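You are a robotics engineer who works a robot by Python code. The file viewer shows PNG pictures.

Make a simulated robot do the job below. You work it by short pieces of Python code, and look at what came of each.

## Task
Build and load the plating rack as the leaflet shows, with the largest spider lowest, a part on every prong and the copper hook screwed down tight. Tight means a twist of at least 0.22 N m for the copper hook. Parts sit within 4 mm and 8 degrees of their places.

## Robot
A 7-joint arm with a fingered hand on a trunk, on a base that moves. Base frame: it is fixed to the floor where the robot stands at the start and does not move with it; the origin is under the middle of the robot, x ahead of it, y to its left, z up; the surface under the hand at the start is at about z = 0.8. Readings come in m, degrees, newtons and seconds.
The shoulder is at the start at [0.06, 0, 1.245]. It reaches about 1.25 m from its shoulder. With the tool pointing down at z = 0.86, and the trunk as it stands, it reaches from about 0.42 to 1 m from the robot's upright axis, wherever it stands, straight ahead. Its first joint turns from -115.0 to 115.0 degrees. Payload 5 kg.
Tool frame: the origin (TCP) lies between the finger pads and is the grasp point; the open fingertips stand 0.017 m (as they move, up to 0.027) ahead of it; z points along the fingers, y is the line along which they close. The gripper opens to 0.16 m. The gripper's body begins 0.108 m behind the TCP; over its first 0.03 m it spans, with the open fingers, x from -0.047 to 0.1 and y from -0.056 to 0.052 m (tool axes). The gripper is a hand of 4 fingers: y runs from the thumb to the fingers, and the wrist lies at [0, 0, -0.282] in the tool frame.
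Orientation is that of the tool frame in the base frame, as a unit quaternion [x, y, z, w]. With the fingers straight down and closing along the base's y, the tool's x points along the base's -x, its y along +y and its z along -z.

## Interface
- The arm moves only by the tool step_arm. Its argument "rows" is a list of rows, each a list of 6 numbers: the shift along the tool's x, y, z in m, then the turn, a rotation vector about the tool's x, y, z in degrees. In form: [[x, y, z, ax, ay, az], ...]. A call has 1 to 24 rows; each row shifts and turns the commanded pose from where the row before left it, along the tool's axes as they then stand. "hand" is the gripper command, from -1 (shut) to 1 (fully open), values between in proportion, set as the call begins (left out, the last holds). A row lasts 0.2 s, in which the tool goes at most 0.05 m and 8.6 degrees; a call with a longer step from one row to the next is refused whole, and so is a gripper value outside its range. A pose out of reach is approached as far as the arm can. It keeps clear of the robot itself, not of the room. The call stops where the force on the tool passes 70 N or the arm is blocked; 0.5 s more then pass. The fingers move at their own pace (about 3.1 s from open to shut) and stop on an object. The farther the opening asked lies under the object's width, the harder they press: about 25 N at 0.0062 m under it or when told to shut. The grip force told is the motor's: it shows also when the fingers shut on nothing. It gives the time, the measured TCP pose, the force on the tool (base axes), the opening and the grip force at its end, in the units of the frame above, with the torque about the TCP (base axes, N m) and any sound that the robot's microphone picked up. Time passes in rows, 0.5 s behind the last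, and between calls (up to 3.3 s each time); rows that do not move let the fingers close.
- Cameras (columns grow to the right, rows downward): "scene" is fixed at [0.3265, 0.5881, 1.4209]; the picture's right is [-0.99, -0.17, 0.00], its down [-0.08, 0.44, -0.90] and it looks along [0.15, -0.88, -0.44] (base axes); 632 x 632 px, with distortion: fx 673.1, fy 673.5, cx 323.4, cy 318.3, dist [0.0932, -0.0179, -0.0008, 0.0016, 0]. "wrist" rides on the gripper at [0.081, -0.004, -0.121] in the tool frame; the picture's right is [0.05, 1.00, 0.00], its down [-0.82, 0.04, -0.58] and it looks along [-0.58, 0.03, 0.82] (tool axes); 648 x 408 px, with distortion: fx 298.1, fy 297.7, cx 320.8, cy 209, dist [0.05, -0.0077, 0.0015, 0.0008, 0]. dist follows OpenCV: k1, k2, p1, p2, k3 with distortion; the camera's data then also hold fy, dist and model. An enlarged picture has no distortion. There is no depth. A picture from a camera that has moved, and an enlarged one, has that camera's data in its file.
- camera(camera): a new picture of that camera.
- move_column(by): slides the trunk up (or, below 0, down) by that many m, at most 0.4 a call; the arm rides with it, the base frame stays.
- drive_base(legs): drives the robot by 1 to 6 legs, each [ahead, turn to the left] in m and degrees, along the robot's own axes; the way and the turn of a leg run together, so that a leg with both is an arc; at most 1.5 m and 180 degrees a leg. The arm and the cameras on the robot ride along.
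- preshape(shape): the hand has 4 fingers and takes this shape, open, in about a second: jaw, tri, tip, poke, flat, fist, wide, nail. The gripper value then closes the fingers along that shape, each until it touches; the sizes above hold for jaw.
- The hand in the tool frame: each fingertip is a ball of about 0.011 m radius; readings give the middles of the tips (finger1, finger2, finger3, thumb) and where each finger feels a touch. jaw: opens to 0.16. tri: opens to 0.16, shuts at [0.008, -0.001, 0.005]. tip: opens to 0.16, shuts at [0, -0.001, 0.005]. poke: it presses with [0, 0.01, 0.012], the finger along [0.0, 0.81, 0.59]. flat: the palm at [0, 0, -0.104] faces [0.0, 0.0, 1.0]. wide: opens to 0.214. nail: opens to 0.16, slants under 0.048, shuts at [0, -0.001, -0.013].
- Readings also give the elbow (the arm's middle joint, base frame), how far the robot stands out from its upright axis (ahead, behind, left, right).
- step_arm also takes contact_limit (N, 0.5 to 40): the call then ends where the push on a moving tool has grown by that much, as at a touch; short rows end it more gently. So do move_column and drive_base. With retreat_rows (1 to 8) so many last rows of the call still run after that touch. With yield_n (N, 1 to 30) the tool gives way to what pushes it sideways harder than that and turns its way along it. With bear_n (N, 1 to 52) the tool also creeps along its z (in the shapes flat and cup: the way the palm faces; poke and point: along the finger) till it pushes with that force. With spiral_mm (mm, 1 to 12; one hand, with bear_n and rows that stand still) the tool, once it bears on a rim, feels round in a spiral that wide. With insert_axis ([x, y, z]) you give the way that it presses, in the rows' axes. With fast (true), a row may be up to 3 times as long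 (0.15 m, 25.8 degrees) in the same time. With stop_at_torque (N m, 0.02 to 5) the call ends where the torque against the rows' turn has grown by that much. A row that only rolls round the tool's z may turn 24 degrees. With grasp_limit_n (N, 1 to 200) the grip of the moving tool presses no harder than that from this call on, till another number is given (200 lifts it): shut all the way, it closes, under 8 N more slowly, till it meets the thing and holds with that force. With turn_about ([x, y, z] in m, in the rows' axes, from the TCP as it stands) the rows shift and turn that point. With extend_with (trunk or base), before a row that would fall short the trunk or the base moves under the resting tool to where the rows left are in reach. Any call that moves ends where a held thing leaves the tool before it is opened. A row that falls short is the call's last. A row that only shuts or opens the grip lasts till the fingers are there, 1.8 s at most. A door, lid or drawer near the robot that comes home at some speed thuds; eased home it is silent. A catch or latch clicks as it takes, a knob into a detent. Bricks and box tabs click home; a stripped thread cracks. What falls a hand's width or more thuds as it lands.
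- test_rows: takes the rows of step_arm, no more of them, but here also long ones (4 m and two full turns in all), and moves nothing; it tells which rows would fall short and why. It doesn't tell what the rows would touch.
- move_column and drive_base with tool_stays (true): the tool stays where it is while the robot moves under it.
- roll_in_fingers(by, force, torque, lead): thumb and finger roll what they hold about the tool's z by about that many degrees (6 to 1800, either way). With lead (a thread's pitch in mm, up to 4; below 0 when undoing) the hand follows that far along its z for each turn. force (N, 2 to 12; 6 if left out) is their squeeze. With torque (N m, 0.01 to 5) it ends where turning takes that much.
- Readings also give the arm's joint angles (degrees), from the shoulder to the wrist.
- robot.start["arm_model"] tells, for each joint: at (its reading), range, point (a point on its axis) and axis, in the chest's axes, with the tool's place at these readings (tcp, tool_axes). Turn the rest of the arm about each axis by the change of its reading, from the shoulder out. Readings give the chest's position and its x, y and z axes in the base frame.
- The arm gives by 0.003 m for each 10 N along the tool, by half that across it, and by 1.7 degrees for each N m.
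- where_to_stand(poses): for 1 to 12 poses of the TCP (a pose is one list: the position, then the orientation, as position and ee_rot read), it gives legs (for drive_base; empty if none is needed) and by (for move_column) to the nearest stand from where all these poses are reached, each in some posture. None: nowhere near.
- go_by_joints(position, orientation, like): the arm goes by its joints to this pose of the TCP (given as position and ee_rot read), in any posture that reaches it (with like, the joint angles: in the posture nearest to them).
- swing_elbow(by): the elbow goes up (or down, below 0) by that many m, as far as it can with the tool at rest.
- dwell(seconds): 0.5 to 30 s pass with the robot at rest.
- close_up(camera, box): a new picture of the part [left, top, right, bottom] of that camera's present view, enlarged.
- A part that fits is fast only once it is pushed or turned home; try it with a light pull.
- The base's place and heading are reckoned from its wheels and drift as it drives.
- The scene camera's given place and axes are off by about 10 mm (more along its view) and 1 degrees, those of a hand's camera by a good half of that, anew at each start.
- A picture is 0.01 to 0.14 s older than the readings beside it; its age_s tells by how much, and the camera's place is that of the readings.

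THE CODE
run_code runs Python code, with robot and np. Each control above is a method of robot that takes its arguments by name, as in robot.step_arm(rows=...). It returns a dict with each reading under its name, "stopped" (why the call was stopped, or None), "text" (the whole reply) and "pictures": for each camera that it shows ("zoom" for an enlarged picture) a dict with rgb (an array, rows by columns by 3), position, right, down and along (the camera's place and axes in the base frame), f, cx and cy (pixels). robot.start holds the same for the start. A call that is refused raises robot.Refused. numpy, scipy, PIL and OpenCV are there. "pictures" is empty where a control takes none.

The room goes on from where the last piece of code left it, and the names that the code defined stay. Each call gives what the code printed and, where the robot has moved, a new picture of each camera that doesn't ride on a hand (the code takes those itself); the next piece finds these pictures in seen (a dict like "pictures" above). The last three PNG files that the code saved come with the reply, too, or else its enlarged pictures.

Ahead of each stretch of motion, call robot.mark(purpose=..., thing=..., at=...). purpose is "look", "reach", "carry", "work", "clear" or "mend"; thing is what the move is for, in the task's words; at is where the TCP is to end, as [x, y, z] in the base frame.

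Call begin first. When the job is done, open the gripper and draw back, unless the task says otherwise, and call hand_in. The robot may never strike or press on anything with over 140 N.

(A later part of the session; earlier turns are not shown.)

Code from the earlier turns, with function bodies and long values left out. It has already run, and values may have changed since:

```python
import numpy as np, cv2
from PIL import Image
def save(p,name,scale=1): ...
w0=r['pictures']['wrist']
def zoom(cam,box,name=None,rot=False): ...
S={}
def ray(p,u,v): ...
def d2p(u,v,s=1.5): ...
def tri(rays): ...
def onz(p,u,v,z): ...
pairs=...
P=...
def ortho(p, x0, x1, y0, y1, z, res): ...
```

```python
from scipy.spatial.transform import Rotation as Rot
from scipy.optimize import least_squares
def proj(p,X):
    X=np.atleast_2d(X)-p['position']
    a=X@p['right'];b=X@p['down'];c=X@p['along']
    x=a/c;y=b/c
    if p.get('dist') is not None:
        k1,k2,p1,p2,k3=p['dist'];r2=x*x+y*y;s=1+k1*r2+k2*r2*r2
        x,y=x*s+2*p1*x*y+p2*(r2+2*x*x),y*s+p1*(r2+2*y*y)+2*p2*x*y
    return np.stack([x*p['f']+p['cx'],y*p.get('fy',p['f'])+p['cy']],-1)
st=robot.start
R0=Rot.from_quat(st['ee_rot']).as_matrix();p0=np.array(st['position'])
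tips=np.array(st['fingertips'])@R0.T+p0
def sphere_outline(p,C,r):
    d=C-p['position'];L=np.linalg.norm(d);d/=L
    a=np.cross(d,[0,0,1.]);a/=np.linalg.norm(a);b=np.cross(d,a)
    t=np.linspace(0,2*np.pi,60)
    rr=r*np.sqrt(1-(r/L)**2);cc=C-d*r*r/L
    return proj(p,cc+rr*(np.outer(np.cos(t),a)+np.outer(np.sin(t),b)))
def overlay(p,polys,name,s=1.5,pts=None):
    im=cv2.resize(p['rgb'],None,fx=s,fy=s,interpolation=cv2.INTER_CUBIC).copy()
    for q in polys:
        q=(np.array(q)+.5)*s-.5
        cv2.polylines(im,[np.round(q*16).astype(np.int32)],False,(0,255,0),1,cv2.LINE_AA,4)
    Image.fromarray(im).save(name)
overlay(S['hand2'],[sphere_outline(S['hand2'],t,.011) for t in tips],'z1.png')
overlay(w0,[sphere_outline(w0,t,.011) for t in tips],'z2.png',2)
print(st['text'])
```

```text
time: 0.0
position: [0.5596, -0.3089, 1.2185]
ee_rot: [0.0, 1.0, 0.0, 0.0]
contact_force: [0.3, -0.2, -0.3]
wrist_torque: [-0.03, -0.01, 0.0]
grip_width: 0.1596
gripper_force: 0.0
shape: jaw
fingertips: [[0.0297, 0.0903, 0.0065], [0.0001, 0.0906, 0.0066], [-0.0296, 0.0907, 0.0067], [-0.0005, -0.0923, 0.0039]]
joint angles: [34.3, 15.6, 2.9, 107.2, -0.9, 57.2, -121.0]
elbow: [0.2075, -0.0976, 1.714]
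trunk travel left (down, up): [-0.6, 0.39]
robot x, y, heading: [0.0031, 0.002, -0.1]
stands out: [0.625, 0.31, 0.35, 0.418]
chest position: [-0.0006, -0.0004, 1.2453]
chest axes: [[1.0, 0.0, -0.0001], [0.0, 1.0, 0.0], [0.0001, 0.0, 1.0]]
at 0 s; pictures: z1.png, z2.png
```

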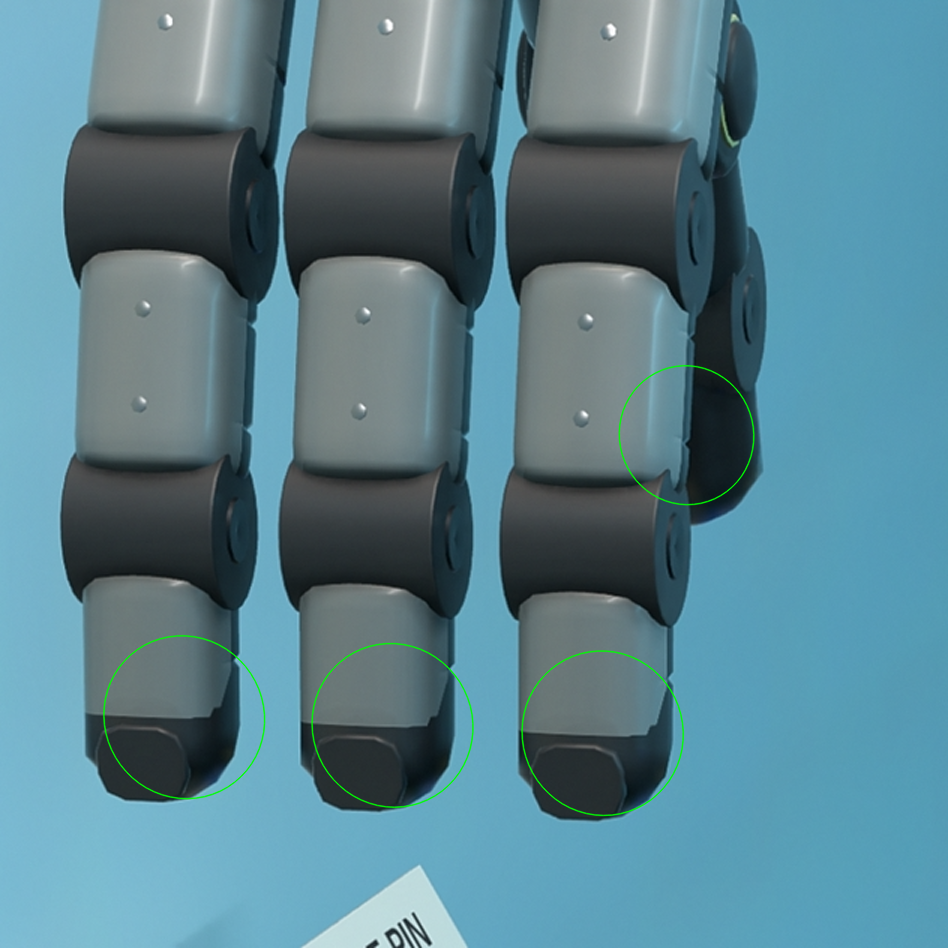

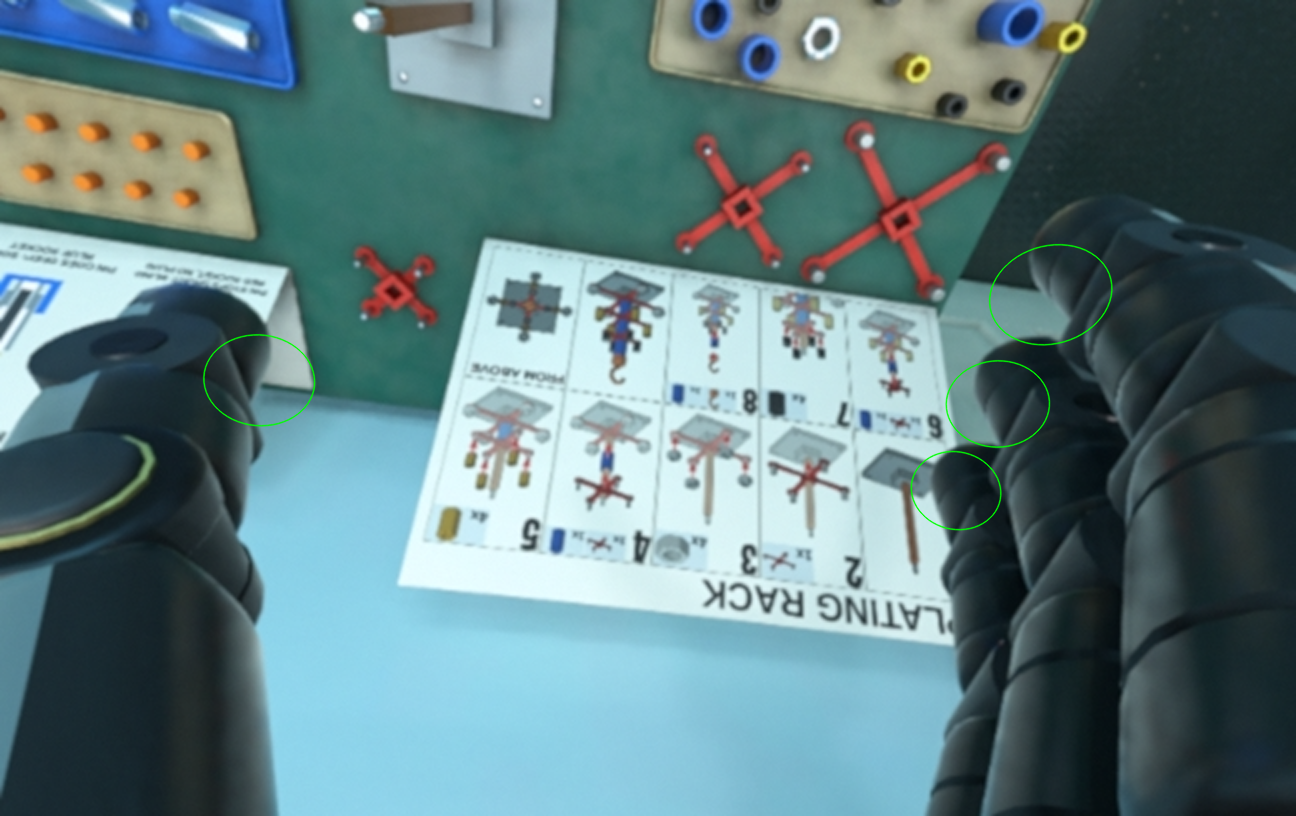

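```python
S['Lhub']=zoom('scene',[150,470,210,530],'z1.png')
S['Lpr']=zoom('scene',[175,505,235,565],'z2.png')
S['mtop']=zoom('scene',[298,255,338,295],'z3.png')
for k in ['Lhub','Lpr','mtop']: print(S[k]['f'],S[k]['cx'],S[k]['cy'])
```

```text
7141.2 1824.0 -1592.5
7141.2 1560.2 -1956.5
10625.4 401.3 998.3
at 0 s; pictures: z1.png, z2.png, z3.png
```

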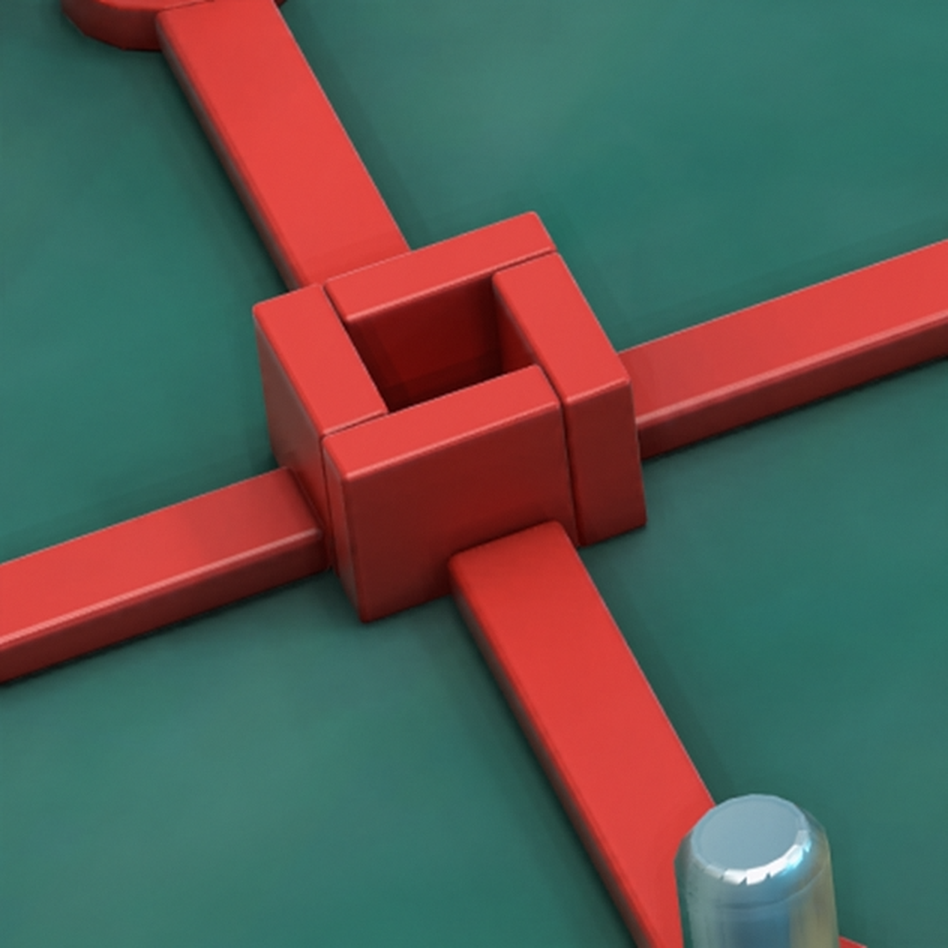

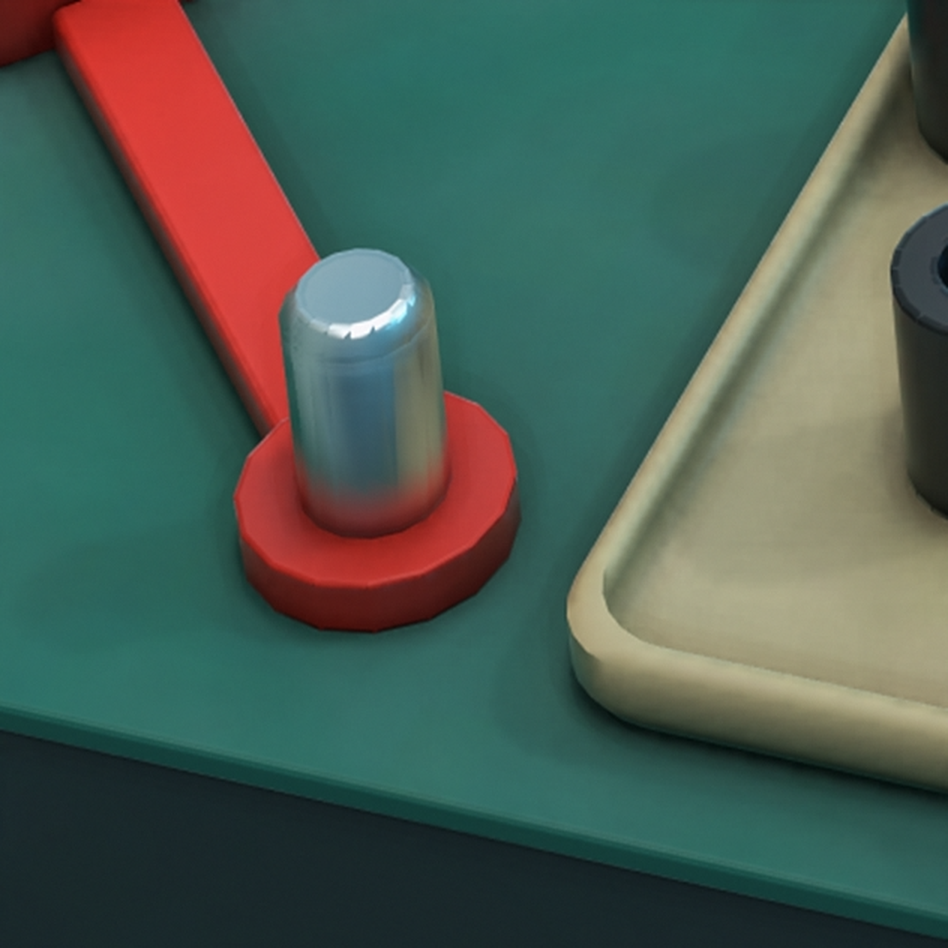

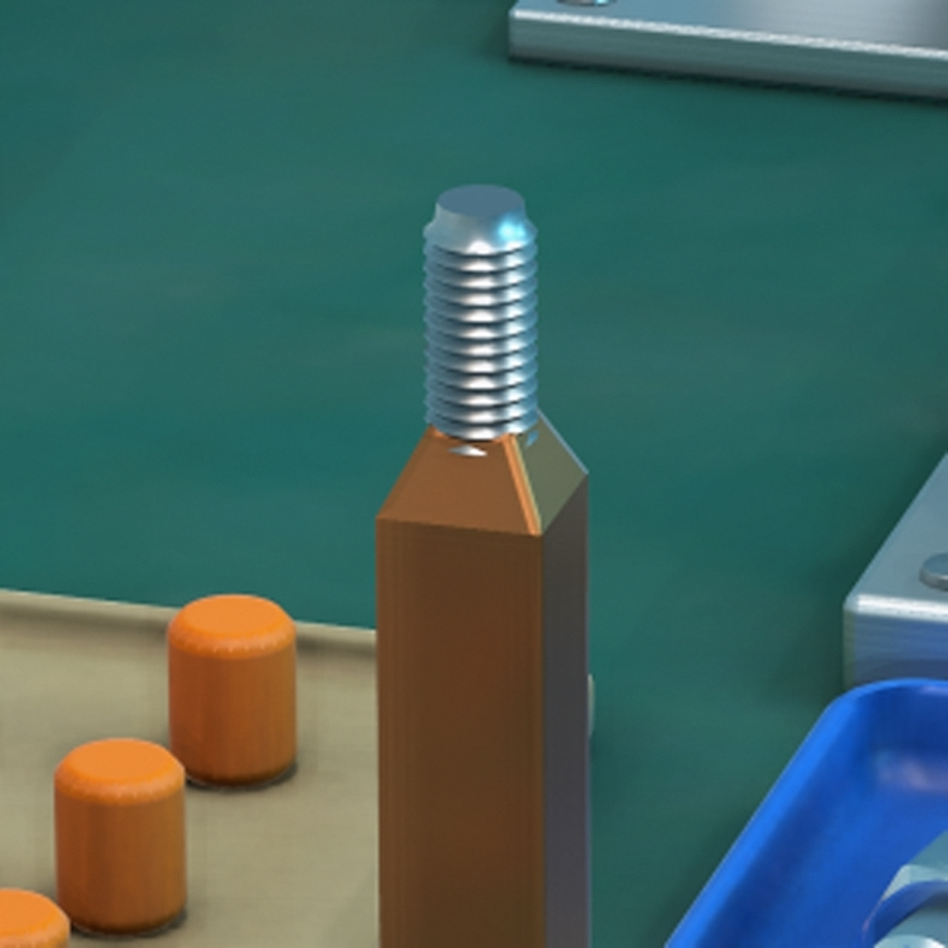

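```python
# ---- bundle adjustment tooling
def pose_of(r): return np.array(r['position'],float),Rot.from_quat(r['ee_rot']).as_matrix()
IM={}   # name -> dict(pic, kind, pose)
def reg(name,pic,kind,pose): IM[name]=dict(pic=pic,kind=kind,pose=pose)
cur=pose_of(st)
for k,p in S.items(): reg(k,p,'w' if k.startswith('w') else 's',cur)
reg('w0',w0,'w',cur)
CAL=np.zeros(12)
def cam(name,c=None):
    c=CAL if c is None else c
    I=IM[name];p=dict(I['pic'])
    A=np.stack([p['right'],p['down'],p['along']],1)
    U,_,Vt=np.linalg.svd(A);A=U@Vt
    d=c[:6] if I['kind']=='s' else c[6:12]
    A2=A@Rot.from_rotvec(d[:3]).as_matrix()
    p['position']=np.array(p['position'])+A@d[3:]
    p['right'],p['down'],p['along']=A2.T
    return p
OBS=[]  # (point, image, u, v, sigma in px of image)
def ob(pt,im,u,v,s=1.5,sig=1.5):
    uu,vv=d2p(u,v,s); OBS.append((pt,im,uu,vv,sig/s))
for k,(a,b) in pairs.items(): ob(k,'sp',*a,sig=2);ob(k,'wsp',*b,sig=1.5)
for k,obs in P.items():
    for c,u,v in obs: ob(k,c,u,v,sig=2)
TOOL=[] # (tool point, image, u,v, sigma m)
def tob(X,im,u,v,s=1.5,sig=0.0015):
    uu,vv=d2p(u,v,s); TOOL.append((np.array(X),im,uu,vv,sig))
ft=st['fingertips']
tob(ft[2],'hand2',161,718);tob(ft[1],'hand2',377,728);tob(ft[0],'hand2',596,738);tob(ft[3],'hand2',693,453)
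tob(ft[0],'w0',1098,250,2,.002);tob(ft[1],'w0',1031,384,2,.002);tob(ft[2],'w0',980,487,2,.002);tob(ft[3],'w0',208,336,2,.002)
PT={}
EXTRA=[]
def solve(verbose=True):
    global CAL
    names=sorted({o[0] for o in OBS}); names=[n for n in names if len({(IM[o[1]]['kind'],tuple(np.round(IM[o[1]]['pic']['position'],3))) for o in OBS if o[0]==n})>=2]
    obs=[o for o in OBS if o[0] in names]
    X0=[PT[n] if n in PT else tri([ray(cam(o[1]),o[2],o[3]) for o in obs if o[0]==n])[0] for n in names]
    ims=sorted({o[1] for o in obs}|{t[1] for t in TOOL})
    def res(x,det=False):
        c=x[:12];X=dict(zip(names,x[12:].reshape(-1,3)));C={i:cam(i,c) for i in ims};r=[];D=[]
        for n,i,u,v,s in obs:
            p=C[i];e=proj(p,X[n])[0]-[u,v];dep=(X[n]-p['position'])@p['along']
            sg=np.hypot(s,0.0003*p['f']/dep) if IM[i]['kind']=='w' else s
            r+=list(e/sg);D.append((n,i,np.round(e*dep/p['f']*1000,2)))
        for T,i,u,v,s in TOOL:
            p=C[i];pp,RR=IM[i]['pose'];W=pp+RR@T;dep=(W-p['position'])@p['along']
            e=(proj(p,W)[0]-[u,v])*dep/p['f'];r+=list(e/s);D.append(('tool',i,np.round(e*1000,2)))
        r+=list(c/np.array([.015,.015,.015,.008,.008,.02,.009,.009,.009,.005,.005,.012]))
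        for f in EXTRA: r+=list(np.atleast_1d(f(X)))
        return D if det else np.array(r)
    s=least_squares(res,np.r_[CAL,np.ravel(X0)],x_scale=0.001,loss='soft_l1',f_scale=2)
    CAL=s.x[:12];PT.update(dict(zip(names,s.x[12:].reshape(-1,3))))
    sd=np.sqrt(np.diag(np.linalg.inv(s.jac.T@s.jac)))
    print('cost',s.cost,'scene rot',np.degrees(CAL[:3]),'t',CAL[3:6]*1000,'wrist rot',np.degrees(CAL[6:9]),'t',CAL[9:]*1000)
    print('sd',np.degrees(sd[:3]),sd[3:6]*1000,np.degrees(sd[6:9]),sd[9:12]*1000)
    if verbose:
        for n,q in zip(names,sd[12:].reshape(-1,3)): print(n,PT[n],np.round(q*1000,1))
    for d in res(s.x,True):
        if np.abs(d[2]).max()>0.7: print(' res',d)
def same_z(ns,s=.0004): return lambda X:(np.array([X[n][2] for n in ns])-np.mean([X[n][2] for n in ns]))/s
EXTRA.append(same_z(['Lp1','Lp2','Lp3','Lp4']));EXTRA.append(same_z(['Mp1','Mp2','Mp3','Mp4']));EXTRA.append(same_z(['Lhub','Mhub']))
EXTRA.append(same_z(['blue1','blue2','blue3']));EXTRA.append(same_z(['blk1','blk3','blk4']));EXTRA.append(same_z(['screwNL','screwFL']));EXTRA.append(same_z(['brass2','brass3']))
EXTRA.append(lambda X:(X['shoulderNL'][:2]+X['shoulderNR'][:2]-X['footNL'][:2]-X['footNR'][:2])/.001)
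solve()
```

```text
cost 9.814752308563747 scene rot [ 0.4666 -0.3357  0.1278] t [ 4.9911  3.6485 13.6753] wrist rot [ 0.0642  0.004  -0.4833] t [ 1.45    5.9386 16.3042]
sd [0.1925 0.2781 0.2072] [4.785  3.3599 9.7156] [0.1701 0.2482 0.2699] [1.2667 1.0715 1.3335]
Lhub [ 0.6374 -0.0844  0.8177] [2.  2.6 4.8]
Lp1 [ 0.687  -0.1467  0.8249] [2.2 2.2 4.7]
Lp2 [ 0.5771 -0.1345  0.8251] [1.6 2.2 4.7]
Lp3 [ 0.5881 -0.0249  0.8251] [1.9 3.1 4.7]
Lp4 [ 0.6979 -0.0361  0.8249] [2.5 3.1 4.7]
Mhub [ 0.6339 -0.2197  0.8178] [1.8 1.8 4.8]
Mp1 [ 0.6692 -0.2636  0.8249] [2.  1.7 4.8]
Mp2 [ 0.5905 -0.2556  0.8249] [1.5 1.6 4.7]
Mp3 [ 0.5985 -0.1769  0.8248] [1.6 1.9 4.7]
Mp4 [ 0.6772 -0.1853  0.8248] [2.1 2.  4.7]
blk1 [ 0.4946 -0.2253  0.8242] [1.5 1.8 4.7]
blk3 [ 0.5514 -0.075   0.8241] [1.7 2.6 4.7]
blk4 [ 0.5407 -0.0368  0.8241] [1.8 3.  4.7]
blockNL [ 0.5319 -0.4157  0.8318] [1.6 2.5 4.9]
blue1 [ 0.5048 -0.265   0.8442] [1.4 1.7 4.5]
blue2 [ 0.5263 -0.2291  0.8438] [1.4 1.7 4.5]
blue3 [ 0.4995 -0.0594  0.8443] [1.8 2.7 4.4]
brass2 [ 0.5286 -0.114   0.832 ] [1.6 2.3 4.6]
brass3 [ 0.5064 -0.0166  0.832 ] [1.9 3.1 4.6]
footNL [ 0.5185 -0.4281  0.8311] [1.6 2.5 4.9]
footNR [ 0.5066 -0.4268  0.8317] [1.6 2.5 4.9]
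nut2 [ 0.5142 -0.1824  0.8176] [1.5 1.9 4.8]
screwFL [ 0.5563 -0.4875  0.8148] [1.9 3.2 5.2]
screwNL [ 0.5666 -0.3885  0.8147] [1.6 2.3 5.1]
shoulderNL [ 0.5182 -0.4282  0.9905] [1.4 2.4 3.1]
shoulderNR [ 0.5065 -0.4266  0.9908] [1.4 2.4 3.1]
top [ 0.5119 -0.4339  1.0117] [1.4 2.4 2.8]
 res ('blk1', 'wtray', array([-0.23, -0.8 ]))
 res ('tool', 'hand2', array([0.98, 0.76]))
 res ('tool', 'hand2', array([-1.56, -1.34]))
 res ('tool', 'w0', array([ 0.23, -1.01]))
 res ('tool', 'w0', array([ 0.32, -2.39]))
 res ('tool', 'w0', array([-0.52,  1.88]))
at 0 s; pictures: none, as the robot has not moved
```

```python
for k in ['Lhub','Lpr','mtop']: reg(k,S[k],'s',cur)
def Z(im,u,v,z,s=1.5): return onz(cam(im),*d2p(u,v,s),z)
def H(im,u,v,xy,s=1.5):
    o,d=ray(cam(im),*d2p(u,v,s)); t=(np.array(xy[:2])-o[:2])@d[:2]/(d[:2]@d[:2]); return (o+t*d)[2]
zt=.8177
c=[Z('Lhub',*q,zt) for q in [(252,305),(533,210),(629,379),(344,478)]]
print('hub sides',[np.linalg.norm(c[i]-c[i-1]) for i in range(4)],np.mean(c,0), [np.degrees(np.arctan2(*(c[i]-c[i-1])[[1,0]])) for i in range(4)])
h=[Z('Lhub',*q,zt) for q in [(345,320),(492,273),(540,364),(389,413)]]
print('hole',[np.linalg.norm(h[i]-h[i-1]) for i in range(4)])
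print('hub bottom',H('Lhub',363,622,c[3]),H('Lhub',648,526,c[2]))
m=(c[2]+c[3])/2;print('arm top',H('Lhub',503,538,m), 'arm w',np.linalg.norm(Z('Lhub',449,557,.804)-Z('Lhub',557,520,.804)))
t=Z('Lpr',356,287,.825);print('prong d',np.linalg.norm(Z('Lpr',283,350,.82)-Z('Lpr',438,335,.82)),'disc top',H('Lpr',377,487,t),'disc d',np.linalg.norm(Z('Lpr',235,497,.805)-Z('Lpr',518,477,.805)))
def wid(im,a,b,z): return np.linalg.norm(Z(im,*a,z)-Z(im,*b,z))
print('blue OD',wid('trayB',(415,307),(566,303),.844),'ID',wid('trayB',(436,307),(544,303),.844))
print('blk OD',wid('trayB',(171,303),(265,300),.824),'ID',wid('trayB',(193,303),(243,300),.824))
print('brass',wid('trayB',(331,545),(444,541),.832),'ID',wid('trayB',(361,545),(412,541),.832))
print('nut',wid('trayB',(664,458),(824,440),.8176),'ID',wid('trayB',(703,452),(787,448),.8176))
print('Mprong',wid('sp',(715,320),(743,318),.82))
print('blue bottom',H('trayB',499,493,PT['blue3']),'blk',H('trayB',224,390,PT['blk3']),'nut',H('trayA',246,565,PT['nut2']))
# all tray parts
parts={'nut1':('trayA',698,313,.8176),'nut2':('trayA',244,512,.8176),'nut3':('trayB',700,259,.8176),'nut4':('trayB',743,447,.8176),
'brass1':('trayA',613,349,.832),'brass2':('trayB',405,132,.832),'brass3':('trayB',386,541,.832),'brass4':('trayB',611,591,.832),
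'blk1':('trayA',398,354,.824),'blk2':('trayA',352,636,.824),'blk3':('trayB',218,301,.824),'blk4':('trayB',215,465,.824),
'blue1':('trayA',383,142,.844),'blue2':('trayA',232,240,.844),'blue3':('trayB',490,303,.844),'hook':('trayA',530,607,.804)}
LOC={k:Z(*v) for k,v in parts.items()}
for k in LOC: print(k,LOC[k])
print('hook cap top',H('trayA',529,517,LOC['hook']),'top',H('trayA',535,281,LOC['hook']),'cap d',wid('trayA',(454,607),(606,607),.804))
sc=robot.start['pictures']['scene'];reg('sc0',sc,'s',cur)
print('leaflet bottom',Z('sc0',98,525,.80,1),Z('sc0',230,363,.80,1))
print('leaflet top corner',tri([ray(cam('sc0'),138,218),ray(cam('w0'),*d2p(399,585,2))]))
print('card2',Z('sc0',237,320,.80,1),Z('sc0',292,258,.80,1),tri([ray(cam('sc0'),237,320),ray(cam('w0'),*d2p(288,268,2))]))
print('small hub',Z('wsm',475,318,.8177),[Z('wsm',*q,.825) for q in [(318,198),(579,237),(593,464),(347,427)]])
print('blue tray',Z('mast',367,480,.81),'orange tray',Z('mast',50,375,.805),Z('mast',330,410,.805))
print('plate',[Z('mast',*q,.813) for q in [(196,806),(624,868),(724,651),(330,598)]])
```

```text
hub sides [np.float64(0.024613743538316614), np.float64(0.024493592459936615), np.float64(0.02459285814912493), np.float64(0.02441465459815097)] [ 0.6369 -0.0833  0.8177] [np.float64(-50.75214888009148), np.float64(-140.56186576133013), np.float64(129.06375830620553), np.float64(39.48806110017035)]
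hole [np.float64(0.013057863123036844), np.float64(0.012646322904084406), np.float64(0.013048415235566874), np.float64(0.012866385512531647)]
hub bottom 0.8025012984374331 0.8020403285074456
arm top 0.8060537771801625 arm w 0.009301709917168756
prong d 0.01189007053725509 disc top 0.8046241271585859 disc d 0.021932240527532294
blue OD 0.024661539272518372 ID 0.01763230588515659
blk OD 0.01587971204526303 ID 0.008429247514466965
brass 0.017734066208337146 ID 0.007999866623813632
nut 0.0266280389827395 ID 0.013863252026205529
Mprong 0.006900696166677224
blue bottom 0.8039484197919637 blk 0.8046686603233981 nut 0.8057873048055102
nut1 [ 0.4425 -0.257   0.8176]
nut2 [ 0.5142 -0.1824  0.8176]
nut3 [ 0.4747 -0.1066  0.8176]
nut4 [ 0.4583 -0.0624  0.8176]
brass1 [ 0.4534 -0.2229  0.832 ]
brass2 [ 0.5285 -0.1139  0.832 ]
brass3 [ 0.5064 -0.0167  0.832 ]
brass4 [ 0.4691 -0.0121  0.832 ]
blk1 [ 0.4945 -0.2257  0.824 ]
blk2 [ 0.4861 -0.1435  0.824 ]
blk3 [ 0.5515 -0.0751  0.824 ]
blk4 [ 0.5407 -0.0369  0.824 ]
blue1 [ 0.5051 -0.2654  0.844 ]
blue2 [ 0.5262 -0.2285  0.844 ]
blue3 [ 0.4997 -0.0599  0.844 ]
hook [ 0.4617 -0.1814  0.804 ]
hook cap top 0.8239614766916264 top 0.8746102156804733 cap d 0.027353595056782705
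leaflet bottom [ 0.7225 -0.0277  0.8   ] [ 0.6811 -0.4519  0.8   ]
leaflet top corner (array([ 0.8247, -0.4552,  1.066 ]), [0.5, 0.5])
card2 [ 0.7201 -0.6272  0.8   ] [ 0.6851 -0.9985  0.8   ] (array([ 0.718 , -0.6226,  0.8022]), [0.6, 0.6])
small hub [ 0.728  -0.5257  0.8177] [array([ 0.7006, -0.5494,  0.825 ]), array([ 0.7057, -0.4986,  0.825 ]), array([ 0.7566, -0.5036,  0.825 ]), array([ 0.7511, -0.5541,  0.825 ])]
blue tray [ 0.5709 -0.5817  0.81  ] orange tray [ 0.6917 -0.6491  0.805 ] [ 0.5949 -0.6385  0.805 ]
plate [array([ 0.5763, -0.3785,  0.813 ]), array([ 0.4582, -0.3668,  0.813 ]), array([ 0.4469, -0.4866,  0.813 ]), array([ 0.5651, -0.4991,  0.813 ])]
at 0 s; pictures: none, as the robot has not moved
```

```python
robot.mark(purpose='reach',thing='largest spider',at=[0.637,-0.084,0.822])
r=robot.preshape(shape='tip');print(r['text'])
last=r;cur=pose_of(r)
def shot(name,camn,box,fn=None,rot=False):
    z=zoom(camn,box,fn,rot);reg(name,z,'w' if camn=='wrist' else 's',pose_of(last));return z
def full(name,fn=None,s=2):
    p=robot.camera(camera='wrist')['pictures']['wrist'];reg(name,p,'w',pose_of(last))
    if fn: save(p,fn,s)
    return p
shot('h1','scene',[160,0,370,210],'z1.png');full('w1','z2.png')
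```

```text
time: 0.9
position: [0.5596, -0.3089, 1.2186]
ee_rot: [0.0, 1.0, 0.0, 0.0]
contact_force: [0.4, -0.2, 0.5]
wrist_torque: [-0.01, 0.01, -0.03]
grip_width: 0.1596
gripper_force: 0.1
shape: tip
fingertips: [[0.0298, 0.1242, -0.0142], [0.0001, 0.0906, 0.0066], [-0.0301, 0.1232, -0.0133], [0.0002, -0.093, 0.0041]]
joint angles: [34.3, 15.6, 2.9, 107.2, -0.9, 57.2, -121.0]
elbow: [0.2092, -0.0994, 1.7144]
trunk travel left (down, up): [-0.6, 0.39]
robot x, y, heading: [0.0031, 0.002, -0.1]
stands out: [0.625, 0.31, 0.35, 0.418]
chest position: [-0.0006, -0.0004, 1.2453]
chest axes: [[1.0, 0.0, -0.0001], [0.0, 1.0, 0.0], [0.0001, 0.0, 1.0]]
at 1 s; pictures: scene, z1.png, z2.png
```

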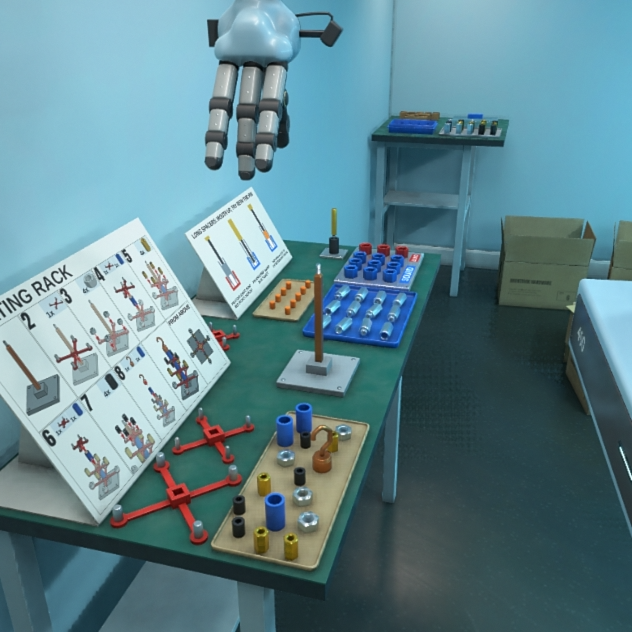

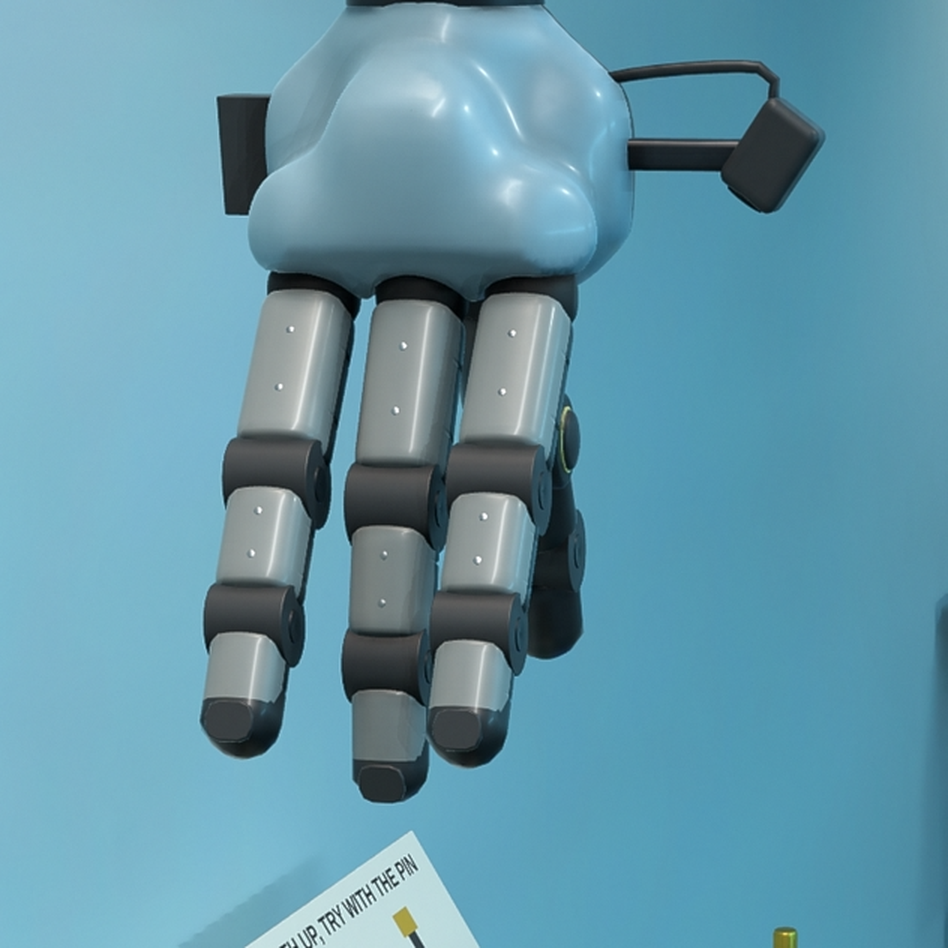

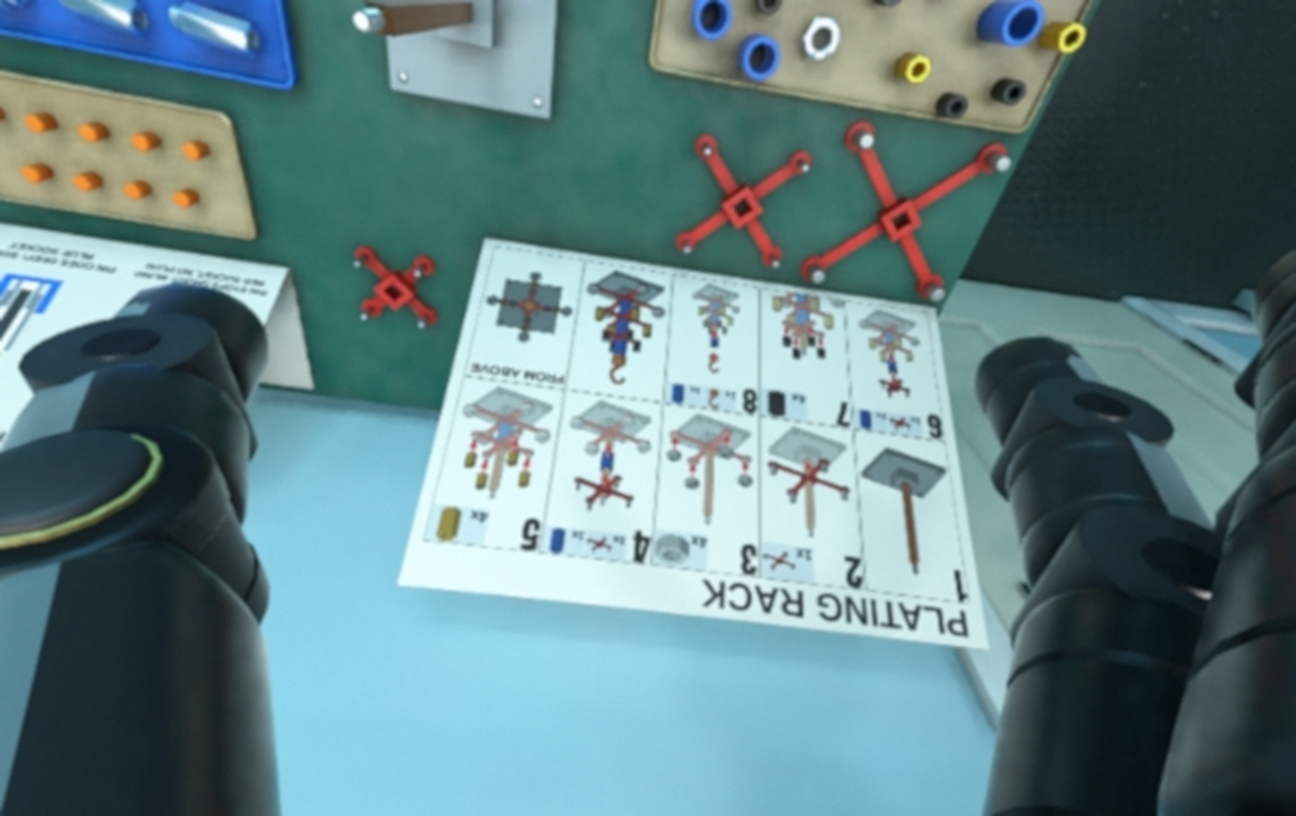

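```python
def T(im,u,v,y,s=1.5):
    o,d=ray(cam(im),*d2p(u,v,s));pp,RR=IM[im]['pose'];o=RR.T@(o-pp);d=RR.T@d
    return o+d*(y-o[1])/d[1]
for n,q,y in [('block',(224,214),0.015),('block',(217,95),0.015),('palm-',(248,235),.035),('palm+',(597,235),.035),('palm+b',(634,190),-.02),('cam',(768,212),0),('cam',(826,133),0),('cam',(721,178),0),('flange',(347,3),0),('flange',(545,3),0),('knuckle',(270,285),.035),('pip',(223,465),.08),('pip2',(345,495),.075)]:
    print(n,T('h1',*q,y))
```

```text
block [-0.062   0.015  -0.1261]
block [-0.0615  0.015  -0.1563]
palm- [-0.0487  0.035  -0.1223]
palm+ [ 0.0481  0.035  -0.1233]
palm+b [ 0.0469 -0.02   -0.1307]
cam [ 0.0884  0.     -0.1267]
cam [ 0.1043  0.     -0.1467]
cam [ 0.0754  0.     -0.1353]
flange [-0.0278  0.     -0.1788]
flange [ 0.0275  0.     -0.1787]
knuckle [-0.0435  0.035  -0.1096]
pip [-0.045   0.08   -0.0688]
pip2 [-0.0134  0.075  -0.0611]
at 1 s; pictures: none, as the robot has not moved
```

```python
from scipy.spatial.transform import Slerp
from scipy.ndimage import gaussian_filter1d
def ORI(az,tilt=0):
    a=np.radians(az);t=np.radians(tilt);h=np.array([np.cos(a),np.sin(a),0]);up=np.array([0,0,1.])
    x=h*np.cos(t)-up*np.sin(t);z=-up*np.cos(t)-h*np.sin(t)
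    return np.stack([x,np.cross(z,x),z],1)
def azt(R):
    y=R[:,1];az=np.degrees(np.arctan2(y[1],y[0]))+90
    return round(az,2),round(np.degrees(np.arcsin(-R[2,0])),2),round(np.degrees(np.arcsin(R[2,1])),2)
def plan(wps,start=None,v=.04,w=7.5,blend=.03,ease=True,nmin=2):
    s=pose_of(last) if start is None else start
    W=[s]+[(np.array(p,float),R) for p,R in wps]
    Ps=np.array([p for p,_ in W]);Rs=Rot.from_matrix([R for _,R in W])
    # dense path with rounded corners
    pts=[];us=[]
    def lin(u):
        i=min(int(u),len(W)-2);return Ps[i]+(Ps[i+1]-Ps[i])*(u-i)
    L=np.linalg.norm(np.diff(Ps,axis=0),axis=1)+1e-9
    bl=np.broadcast_to(blend,(max(len(W)-2,0),)) if np.ndim(blend)==0 else blend
    U=np.linspace(0,len(W)-1,200*(len(W)-1)+1);Q=np.array([lin(u) for u in U])
    for k in range(1,len(W)-1):
        b=bl[k-1];fa=min(b/L[k-1],.5);fb=min(b/L[k],.5)
        if b<=0: continue
        A=lin(k-fa);B=lin(k+fb)
        for j,u in enumerate(U):
            if k-fa<u<k+fb:
                t=.5*(u-k+fa)/fa if u<k else .5+.5*(u-k)/fb
                Q[j]=(1-t)**2*A+2*t*(1-t)*Ps[k]+t*t*B
    sl=Slerp(np.arange(len(W)),Rs);RQ=sl(U)
    dp=np.linalg.norm(np.diff(Q,axis=0),axis=1);dr=np.degrees((RQ[:-1].inv()*RQ[1:]).magnitude())
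    ds=np.maximum(dp/v,dr/w)+1e-9;Sx=np.r_[0,np.cumsum(ds)];tot=Sx[-1]
    n=max(nmin,int(np.ceil(tot+(1.5 if ease else 0))))
    prof=np.ones(n)
    if ease and n>=3:
        prof[0]=.5;prof[-1]=.3
        if n>=5: prof[-2]=.7
    ss=np.cumsum(prof)/prof.sum()*tot
    uu=np.interp(ss,Sx,U);uu[-1]=U[-1]
    poses=[(np.array([np.interp(u,U,Q[:,i]) for i in range(3)]),sl([u]).as_matrix()[0]) for u in uu]
    rows=[];pp,RR=s
    for p,R in poses:
        rows.append([float(x) for x in np.r_[RR.T@(p-pp),np.degrees(Rot.from_matrix(RR.T@R).as_rotvec())]]);pp,RR=p,R
    return rows,poses,(Q[::5],RQ[::5].as_matrix())
# clearance model
def chain(pts,r,n=6):
    pts=np.array(pts);o=[]
    for a,b in zip(pts[:-1],pts[1:]):
        for t in np.linspace(0,1,n): o.append(np.r_[a+(b-a)*t,r])
    return o
def handmodel(w,tz=.009):
    M={}
    h=w/2+.011
    M['f2']=[[0,h-0,tz,.011]]+chain([[0,h,tz],[0,h+.006,tz-.025]],.011)+chain([[0,h+.007,tz-.027],[0,.04+h*.4,-.058],[0,.035,-.108]],.013)
    M['th']=[[0,-h-.002,tz-.002,.011]]+chain([[0,-h-.002,tz-.002],[0,-h-.008,tz-.027]],.011)+chain([[0,-h-.009,tz-.029],[0,-.042-h*.4,-.058],[0,-.035,-.108]],.014)
    for n,x in(('f1',.03),('f3',-.03)): M[n]=chain([[x,.124,-.014],[x,.108,-.036]],.0115)+chain([[x,.108,-.036],[x,.08,-.069],[x,.035,-.108]],.014)
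    M['palm']=[[x,y,z,.012] for x in np.linspace(-.038,.038,6) for y in np.linspace(-.045,.045,7) for z in(-.118,-.14,-.16)]+[[-.054,y,z,.008] for y in(-.012,0,.012) for z in(-.13,-.15)]
    M['cam']=[[x,y,z,.012] for x,z in((.06,-.137),(.086,-.127),(.094,-.143)) for y in(-.014,0,.008)]
    M['arm']=chain([[0,0,-.2],[0,0,-.3]],.05)
    return {k:np.array(v) for k,v in M.items()}
SZ={'nut':(.0139,.817),'bra':(.0092,.832),'blk':(.008,.824),'blu':(.0123,.844),'hoo':(.0137,.824)}
OB={}
for k,p in LOC.items(): OB[k]=[(p[0],p[1],SZ[k[:3]][0],.8,SZ[k[:3]][1])]
OB['hook'].append((LOC['hook'][0],LOC['hook'][1],.018,.82,.875))
def spider_ob(c,yaw,r,z0,pr):
    o=[(c[0],c[1],.0123,z0,z0+.016)]
    for k in range(4):
        a=np.radians(yaw+90*k);d=np.array([np.cos(a),np.sin(a)])
        o.append((*(c[:2]+r*d),pr,z0,z0+.024));o.append((*(c[:2]+r*d),pr+.005,z0,z0+.004))
        for t in np.arange(.016,r,.008): o.append((*(c[:2]+t*d),.0045,z0,z0+.004))
    return o
OB['L']=spider_ob(PT['Lhub'],39.3,.08,.8015,.006);OB['M']=spider_ob(PT['Mhub'],39.3,.057,.8015,.0035);OB['S']=spider_ob(np.array([.728,-.5257]),39.3,.036,.8015,.0035)
OB['mast']=[(.5119,-.4339,.0085,.8,.997),(.5119,-.4339,.004,.8,1.012),(.5119,-.4339,.028,.8,.832),(.5119,-.4339,.07,.8,.814)]
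RECT={'leaf':(np.array([.7225,-.0277,.8]),np.array([.6811,-.4519,.8])-np.array([.7225,-.0277,.8]),np.array([.1436,-.014,.266])),
      'card':(np.array([.719,-.625,.8]),np.array([-.035,-.372,0]),np.array([.09,-.009,.17]))}
def clearance(p,R,w,skip=(),M=None):
    M=handmodel(w) if M is None else M;out={}
    for hn,A in M.items():
        X=A[:,:3]@R.T+p;r=A[:,3]
        for on,cs in OB.items():
            if on in skip: continue
            C=np.array(cs)
            dr=np.hypot(X[:,None,0]-C[:,0],X[:,None,1]-C[:,1])-C[:,2];dz=np.maximum(X[:,None,2]-C[:,4],C[:,3]-X[:,None,2])
            d=np.where((dr<0)&(dz<0),np.maximum(dr,dz),np.hypot(np.maximum(dr,0),np.maximum(dz,0)))-r[:,None]
            out[(hn,on)]=d.min()
        for on,(o,a,b) in RECT.items():
            s=np.clip((X-o)@a/(a@a),0,1);t=np.clip((X-o)@b/(b@b),0,1)
            out[(hn,on)]=(np.linalg.norm(X-o-s[:,None]*a-t[:,None]*b,axis=1)-r-.002).min()
        out[(hn,'table')]=(X[:,2]-r-.801).min()
    return out
def worst(dense,w,skip=(),n=5,extra=None):
    M=handmodel(w)
    if extra is not None: M['held']=np.array(extra)
    best={}
    for p,R in zip(*dense):
        for k,d in clearance(p,R,w,skip,M).items(): best[k]=min(best.get(k,9),d)
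    return [(k[0]+'-'+k[1],round(float(d)*1000,1)) for k,d in sorted(best.items(),key=lambda x:x[1])[:n]]
def show(r):
    p,R=pose_of(r);print('t',r['time'],'stopped',r['stopped'],'p',p,'az/tilt/roll',azt(R),'F',r['contact_force'],'T',r['wrist_torque'],'w',r['grip_width'],'gf',r['gripper_force'])
    print('  tips',r['fingertips'][1],r['fingertips'][3],'j',r['joint angles'])
    std={'time','position','ee_rot','contact_force','wrist_torque','grip_width','gripper_force','shape','fingertips','joint angles','elbow','trunk travel left (down, up)','robot x, y, heading','stands out','chest position','chest axes'}
    for l in r['text'].split('\n'):
        if l.split(':')[0] not in std: print('  |',l)
def HW(w): return float(w/.08-1)
def step(rows,**kw):
    global last
    last=robot.step_arm(rows=rows,**kw);show(last);return last
RL=ORI(219.3,31);gL=np.array([.637,-.084,.8165])-RL@[0,-.001,.008]
print(gL,worst(([gL],[RL]),.034,n=8))
rows,poses,dense=plan([(gL+[0,0,.14],RL)]);print(len(rows),worst(dense,.1))
print(robot.test_rows(rows=rows+[[*(RL.T@[0,0,-.14]),0,0,0]])['text'])
```

```text
[ 0.6332 -0.0858  0.8234] [('f2-L', -0.9), ('f1-blk4', 0.8), ('th-L', 0.9), ('f1-brass3', 2.5), ('f2-table', 3.6), ('th-table', 5.4), ('f1-table', 7.4), ('f1-blue3', 11.2)]
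11 [('th-leaf', 93.9), ('f1-blue3', 112.9), ('f1-brass3', 117.2), ('f2-L', 119.6), ('th-L', 121.5)]
every row is in reach
fingertips at the last pose, as now bent (base frame): [[0.528, -0.011, 0.82], [0.578, -0.014, 0.818], [0.568, 0.021, 0.851], [0.692, -0.157, 0.82]]
at 1 s; pictures: scene
```

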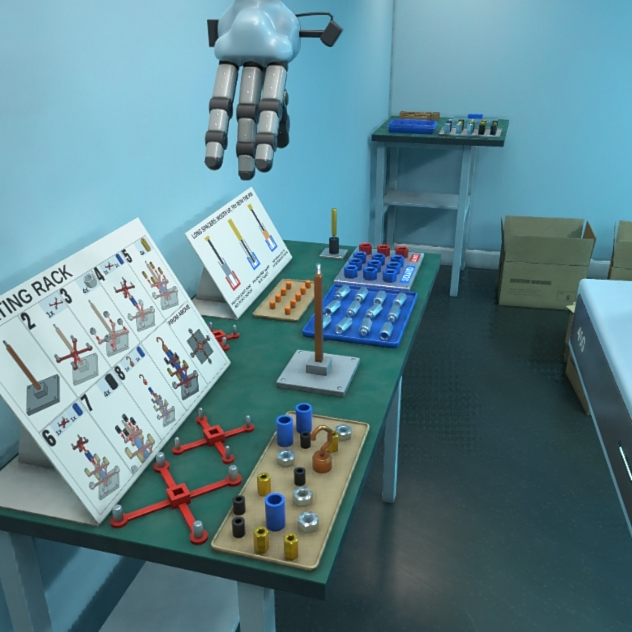

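```python
def ORI3(az,tilt,roll):
    a=np.radians(az);h=np.array([np.cos(a),np.sin(a),0])
    R=ORI(az,tilt);Rr=Rot.from_rotvec(h*np.radians(roll)).as_matrix()
    if (Rr@R)[2,1]*roll<0: Rr=Rr.T
    return Rr@R
RL=ORI3(219.3,30.5,2.5);gL=np.array([.637,-.084,.8165])-RL@[0,-.001,.008]
pre=gL+[0,0,.07]
p0,R0=pose_of(last)
Rm=Slerp([0,1],Rot.from_matrix([R0,RL]))([.5]).as_matrix()[0]
mid=p0+(pre-p0)*.5
rows,poses,dense=plan([(mid,Rm)]);print(len(rows),worst(dense,.12))
step(rows,hand=HW(.034))
full('w2','z1.png')
```

```text
7 [('th-mast', 163.1), ('th-leaf', 170.8), ('f2-hook', 195.8), ('f1-hook', 204.0), ('palm-mast', 207.9)]
t 2.8 stopped None p [ 0.5963 -0.1971  1.0578] az/tilt/roll (np.float64(199.21), np.float64(14.74), np.float64(3.93)) F [0.7, -0.2, -0.6] T [-0.02, 0.01, 0.02] w 0.0639 gf 0.0
  tips [-0.0002, 0.0355, 0.0059] [0.0004, -0.0527, 0.0038] j [41.1, 24.2, 16.8, 122.5, 14.2, 27.1, -147.2]
  | joints allow a turn about the tool's z of: [360.0, -100.0]
at 3 s; pictures: scene, z1.png
```

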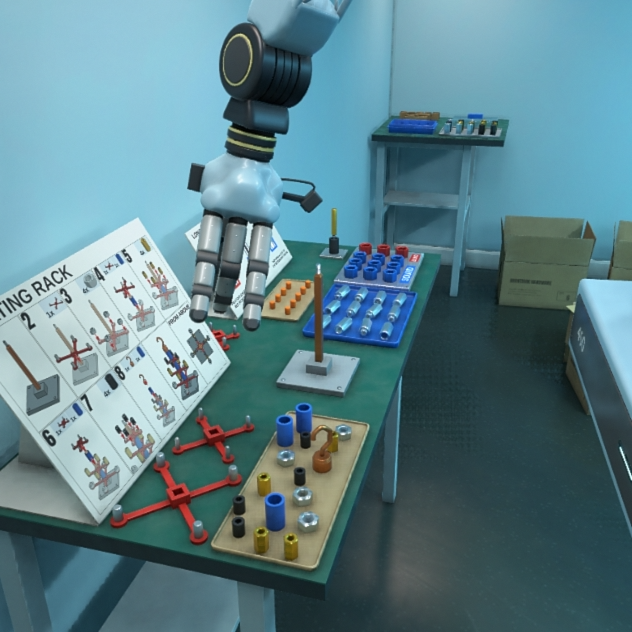

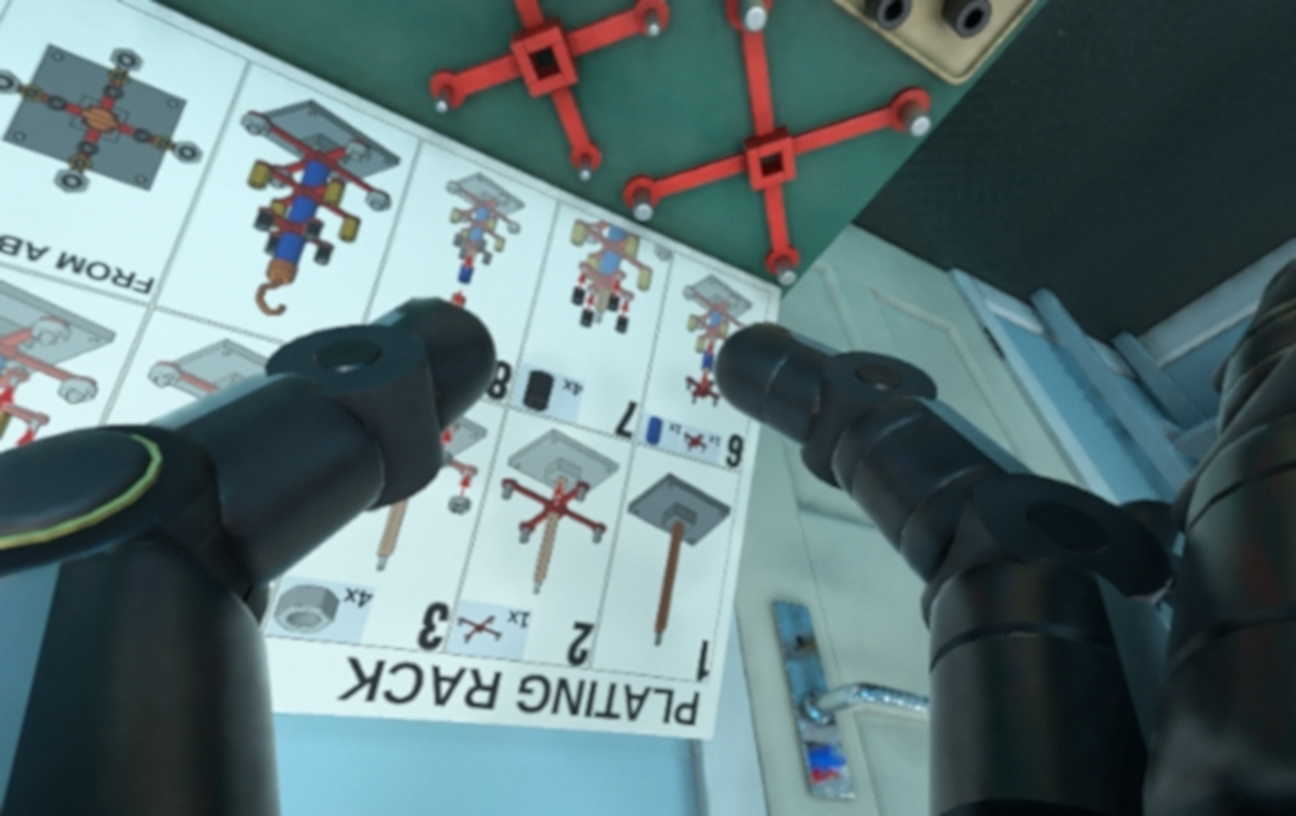

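```python
full('w2','z1.png')
shot('w2a','wrist',[205,0,475,150],'z2.png')
shot('w2b','wrist',[0,0,400,380])
shot('h2','scene',[170,130,340,340],'z3.png')
for i,b in enumerate([[0,280,130,410],[70,215,200,345],[110,300,240,430],[40,380,180,520]]): shot('lf%d'%i,'scene',b)
print(IM['w2']['pic']['position'],IM['w2a']['pic']['position'])
```

```text
[ 0.4976 -0.2459  1.1526] [ 0.4976 -0.2459  1.1526]
at 3 s; pictures: z1.png, z2.png, z3.png
```

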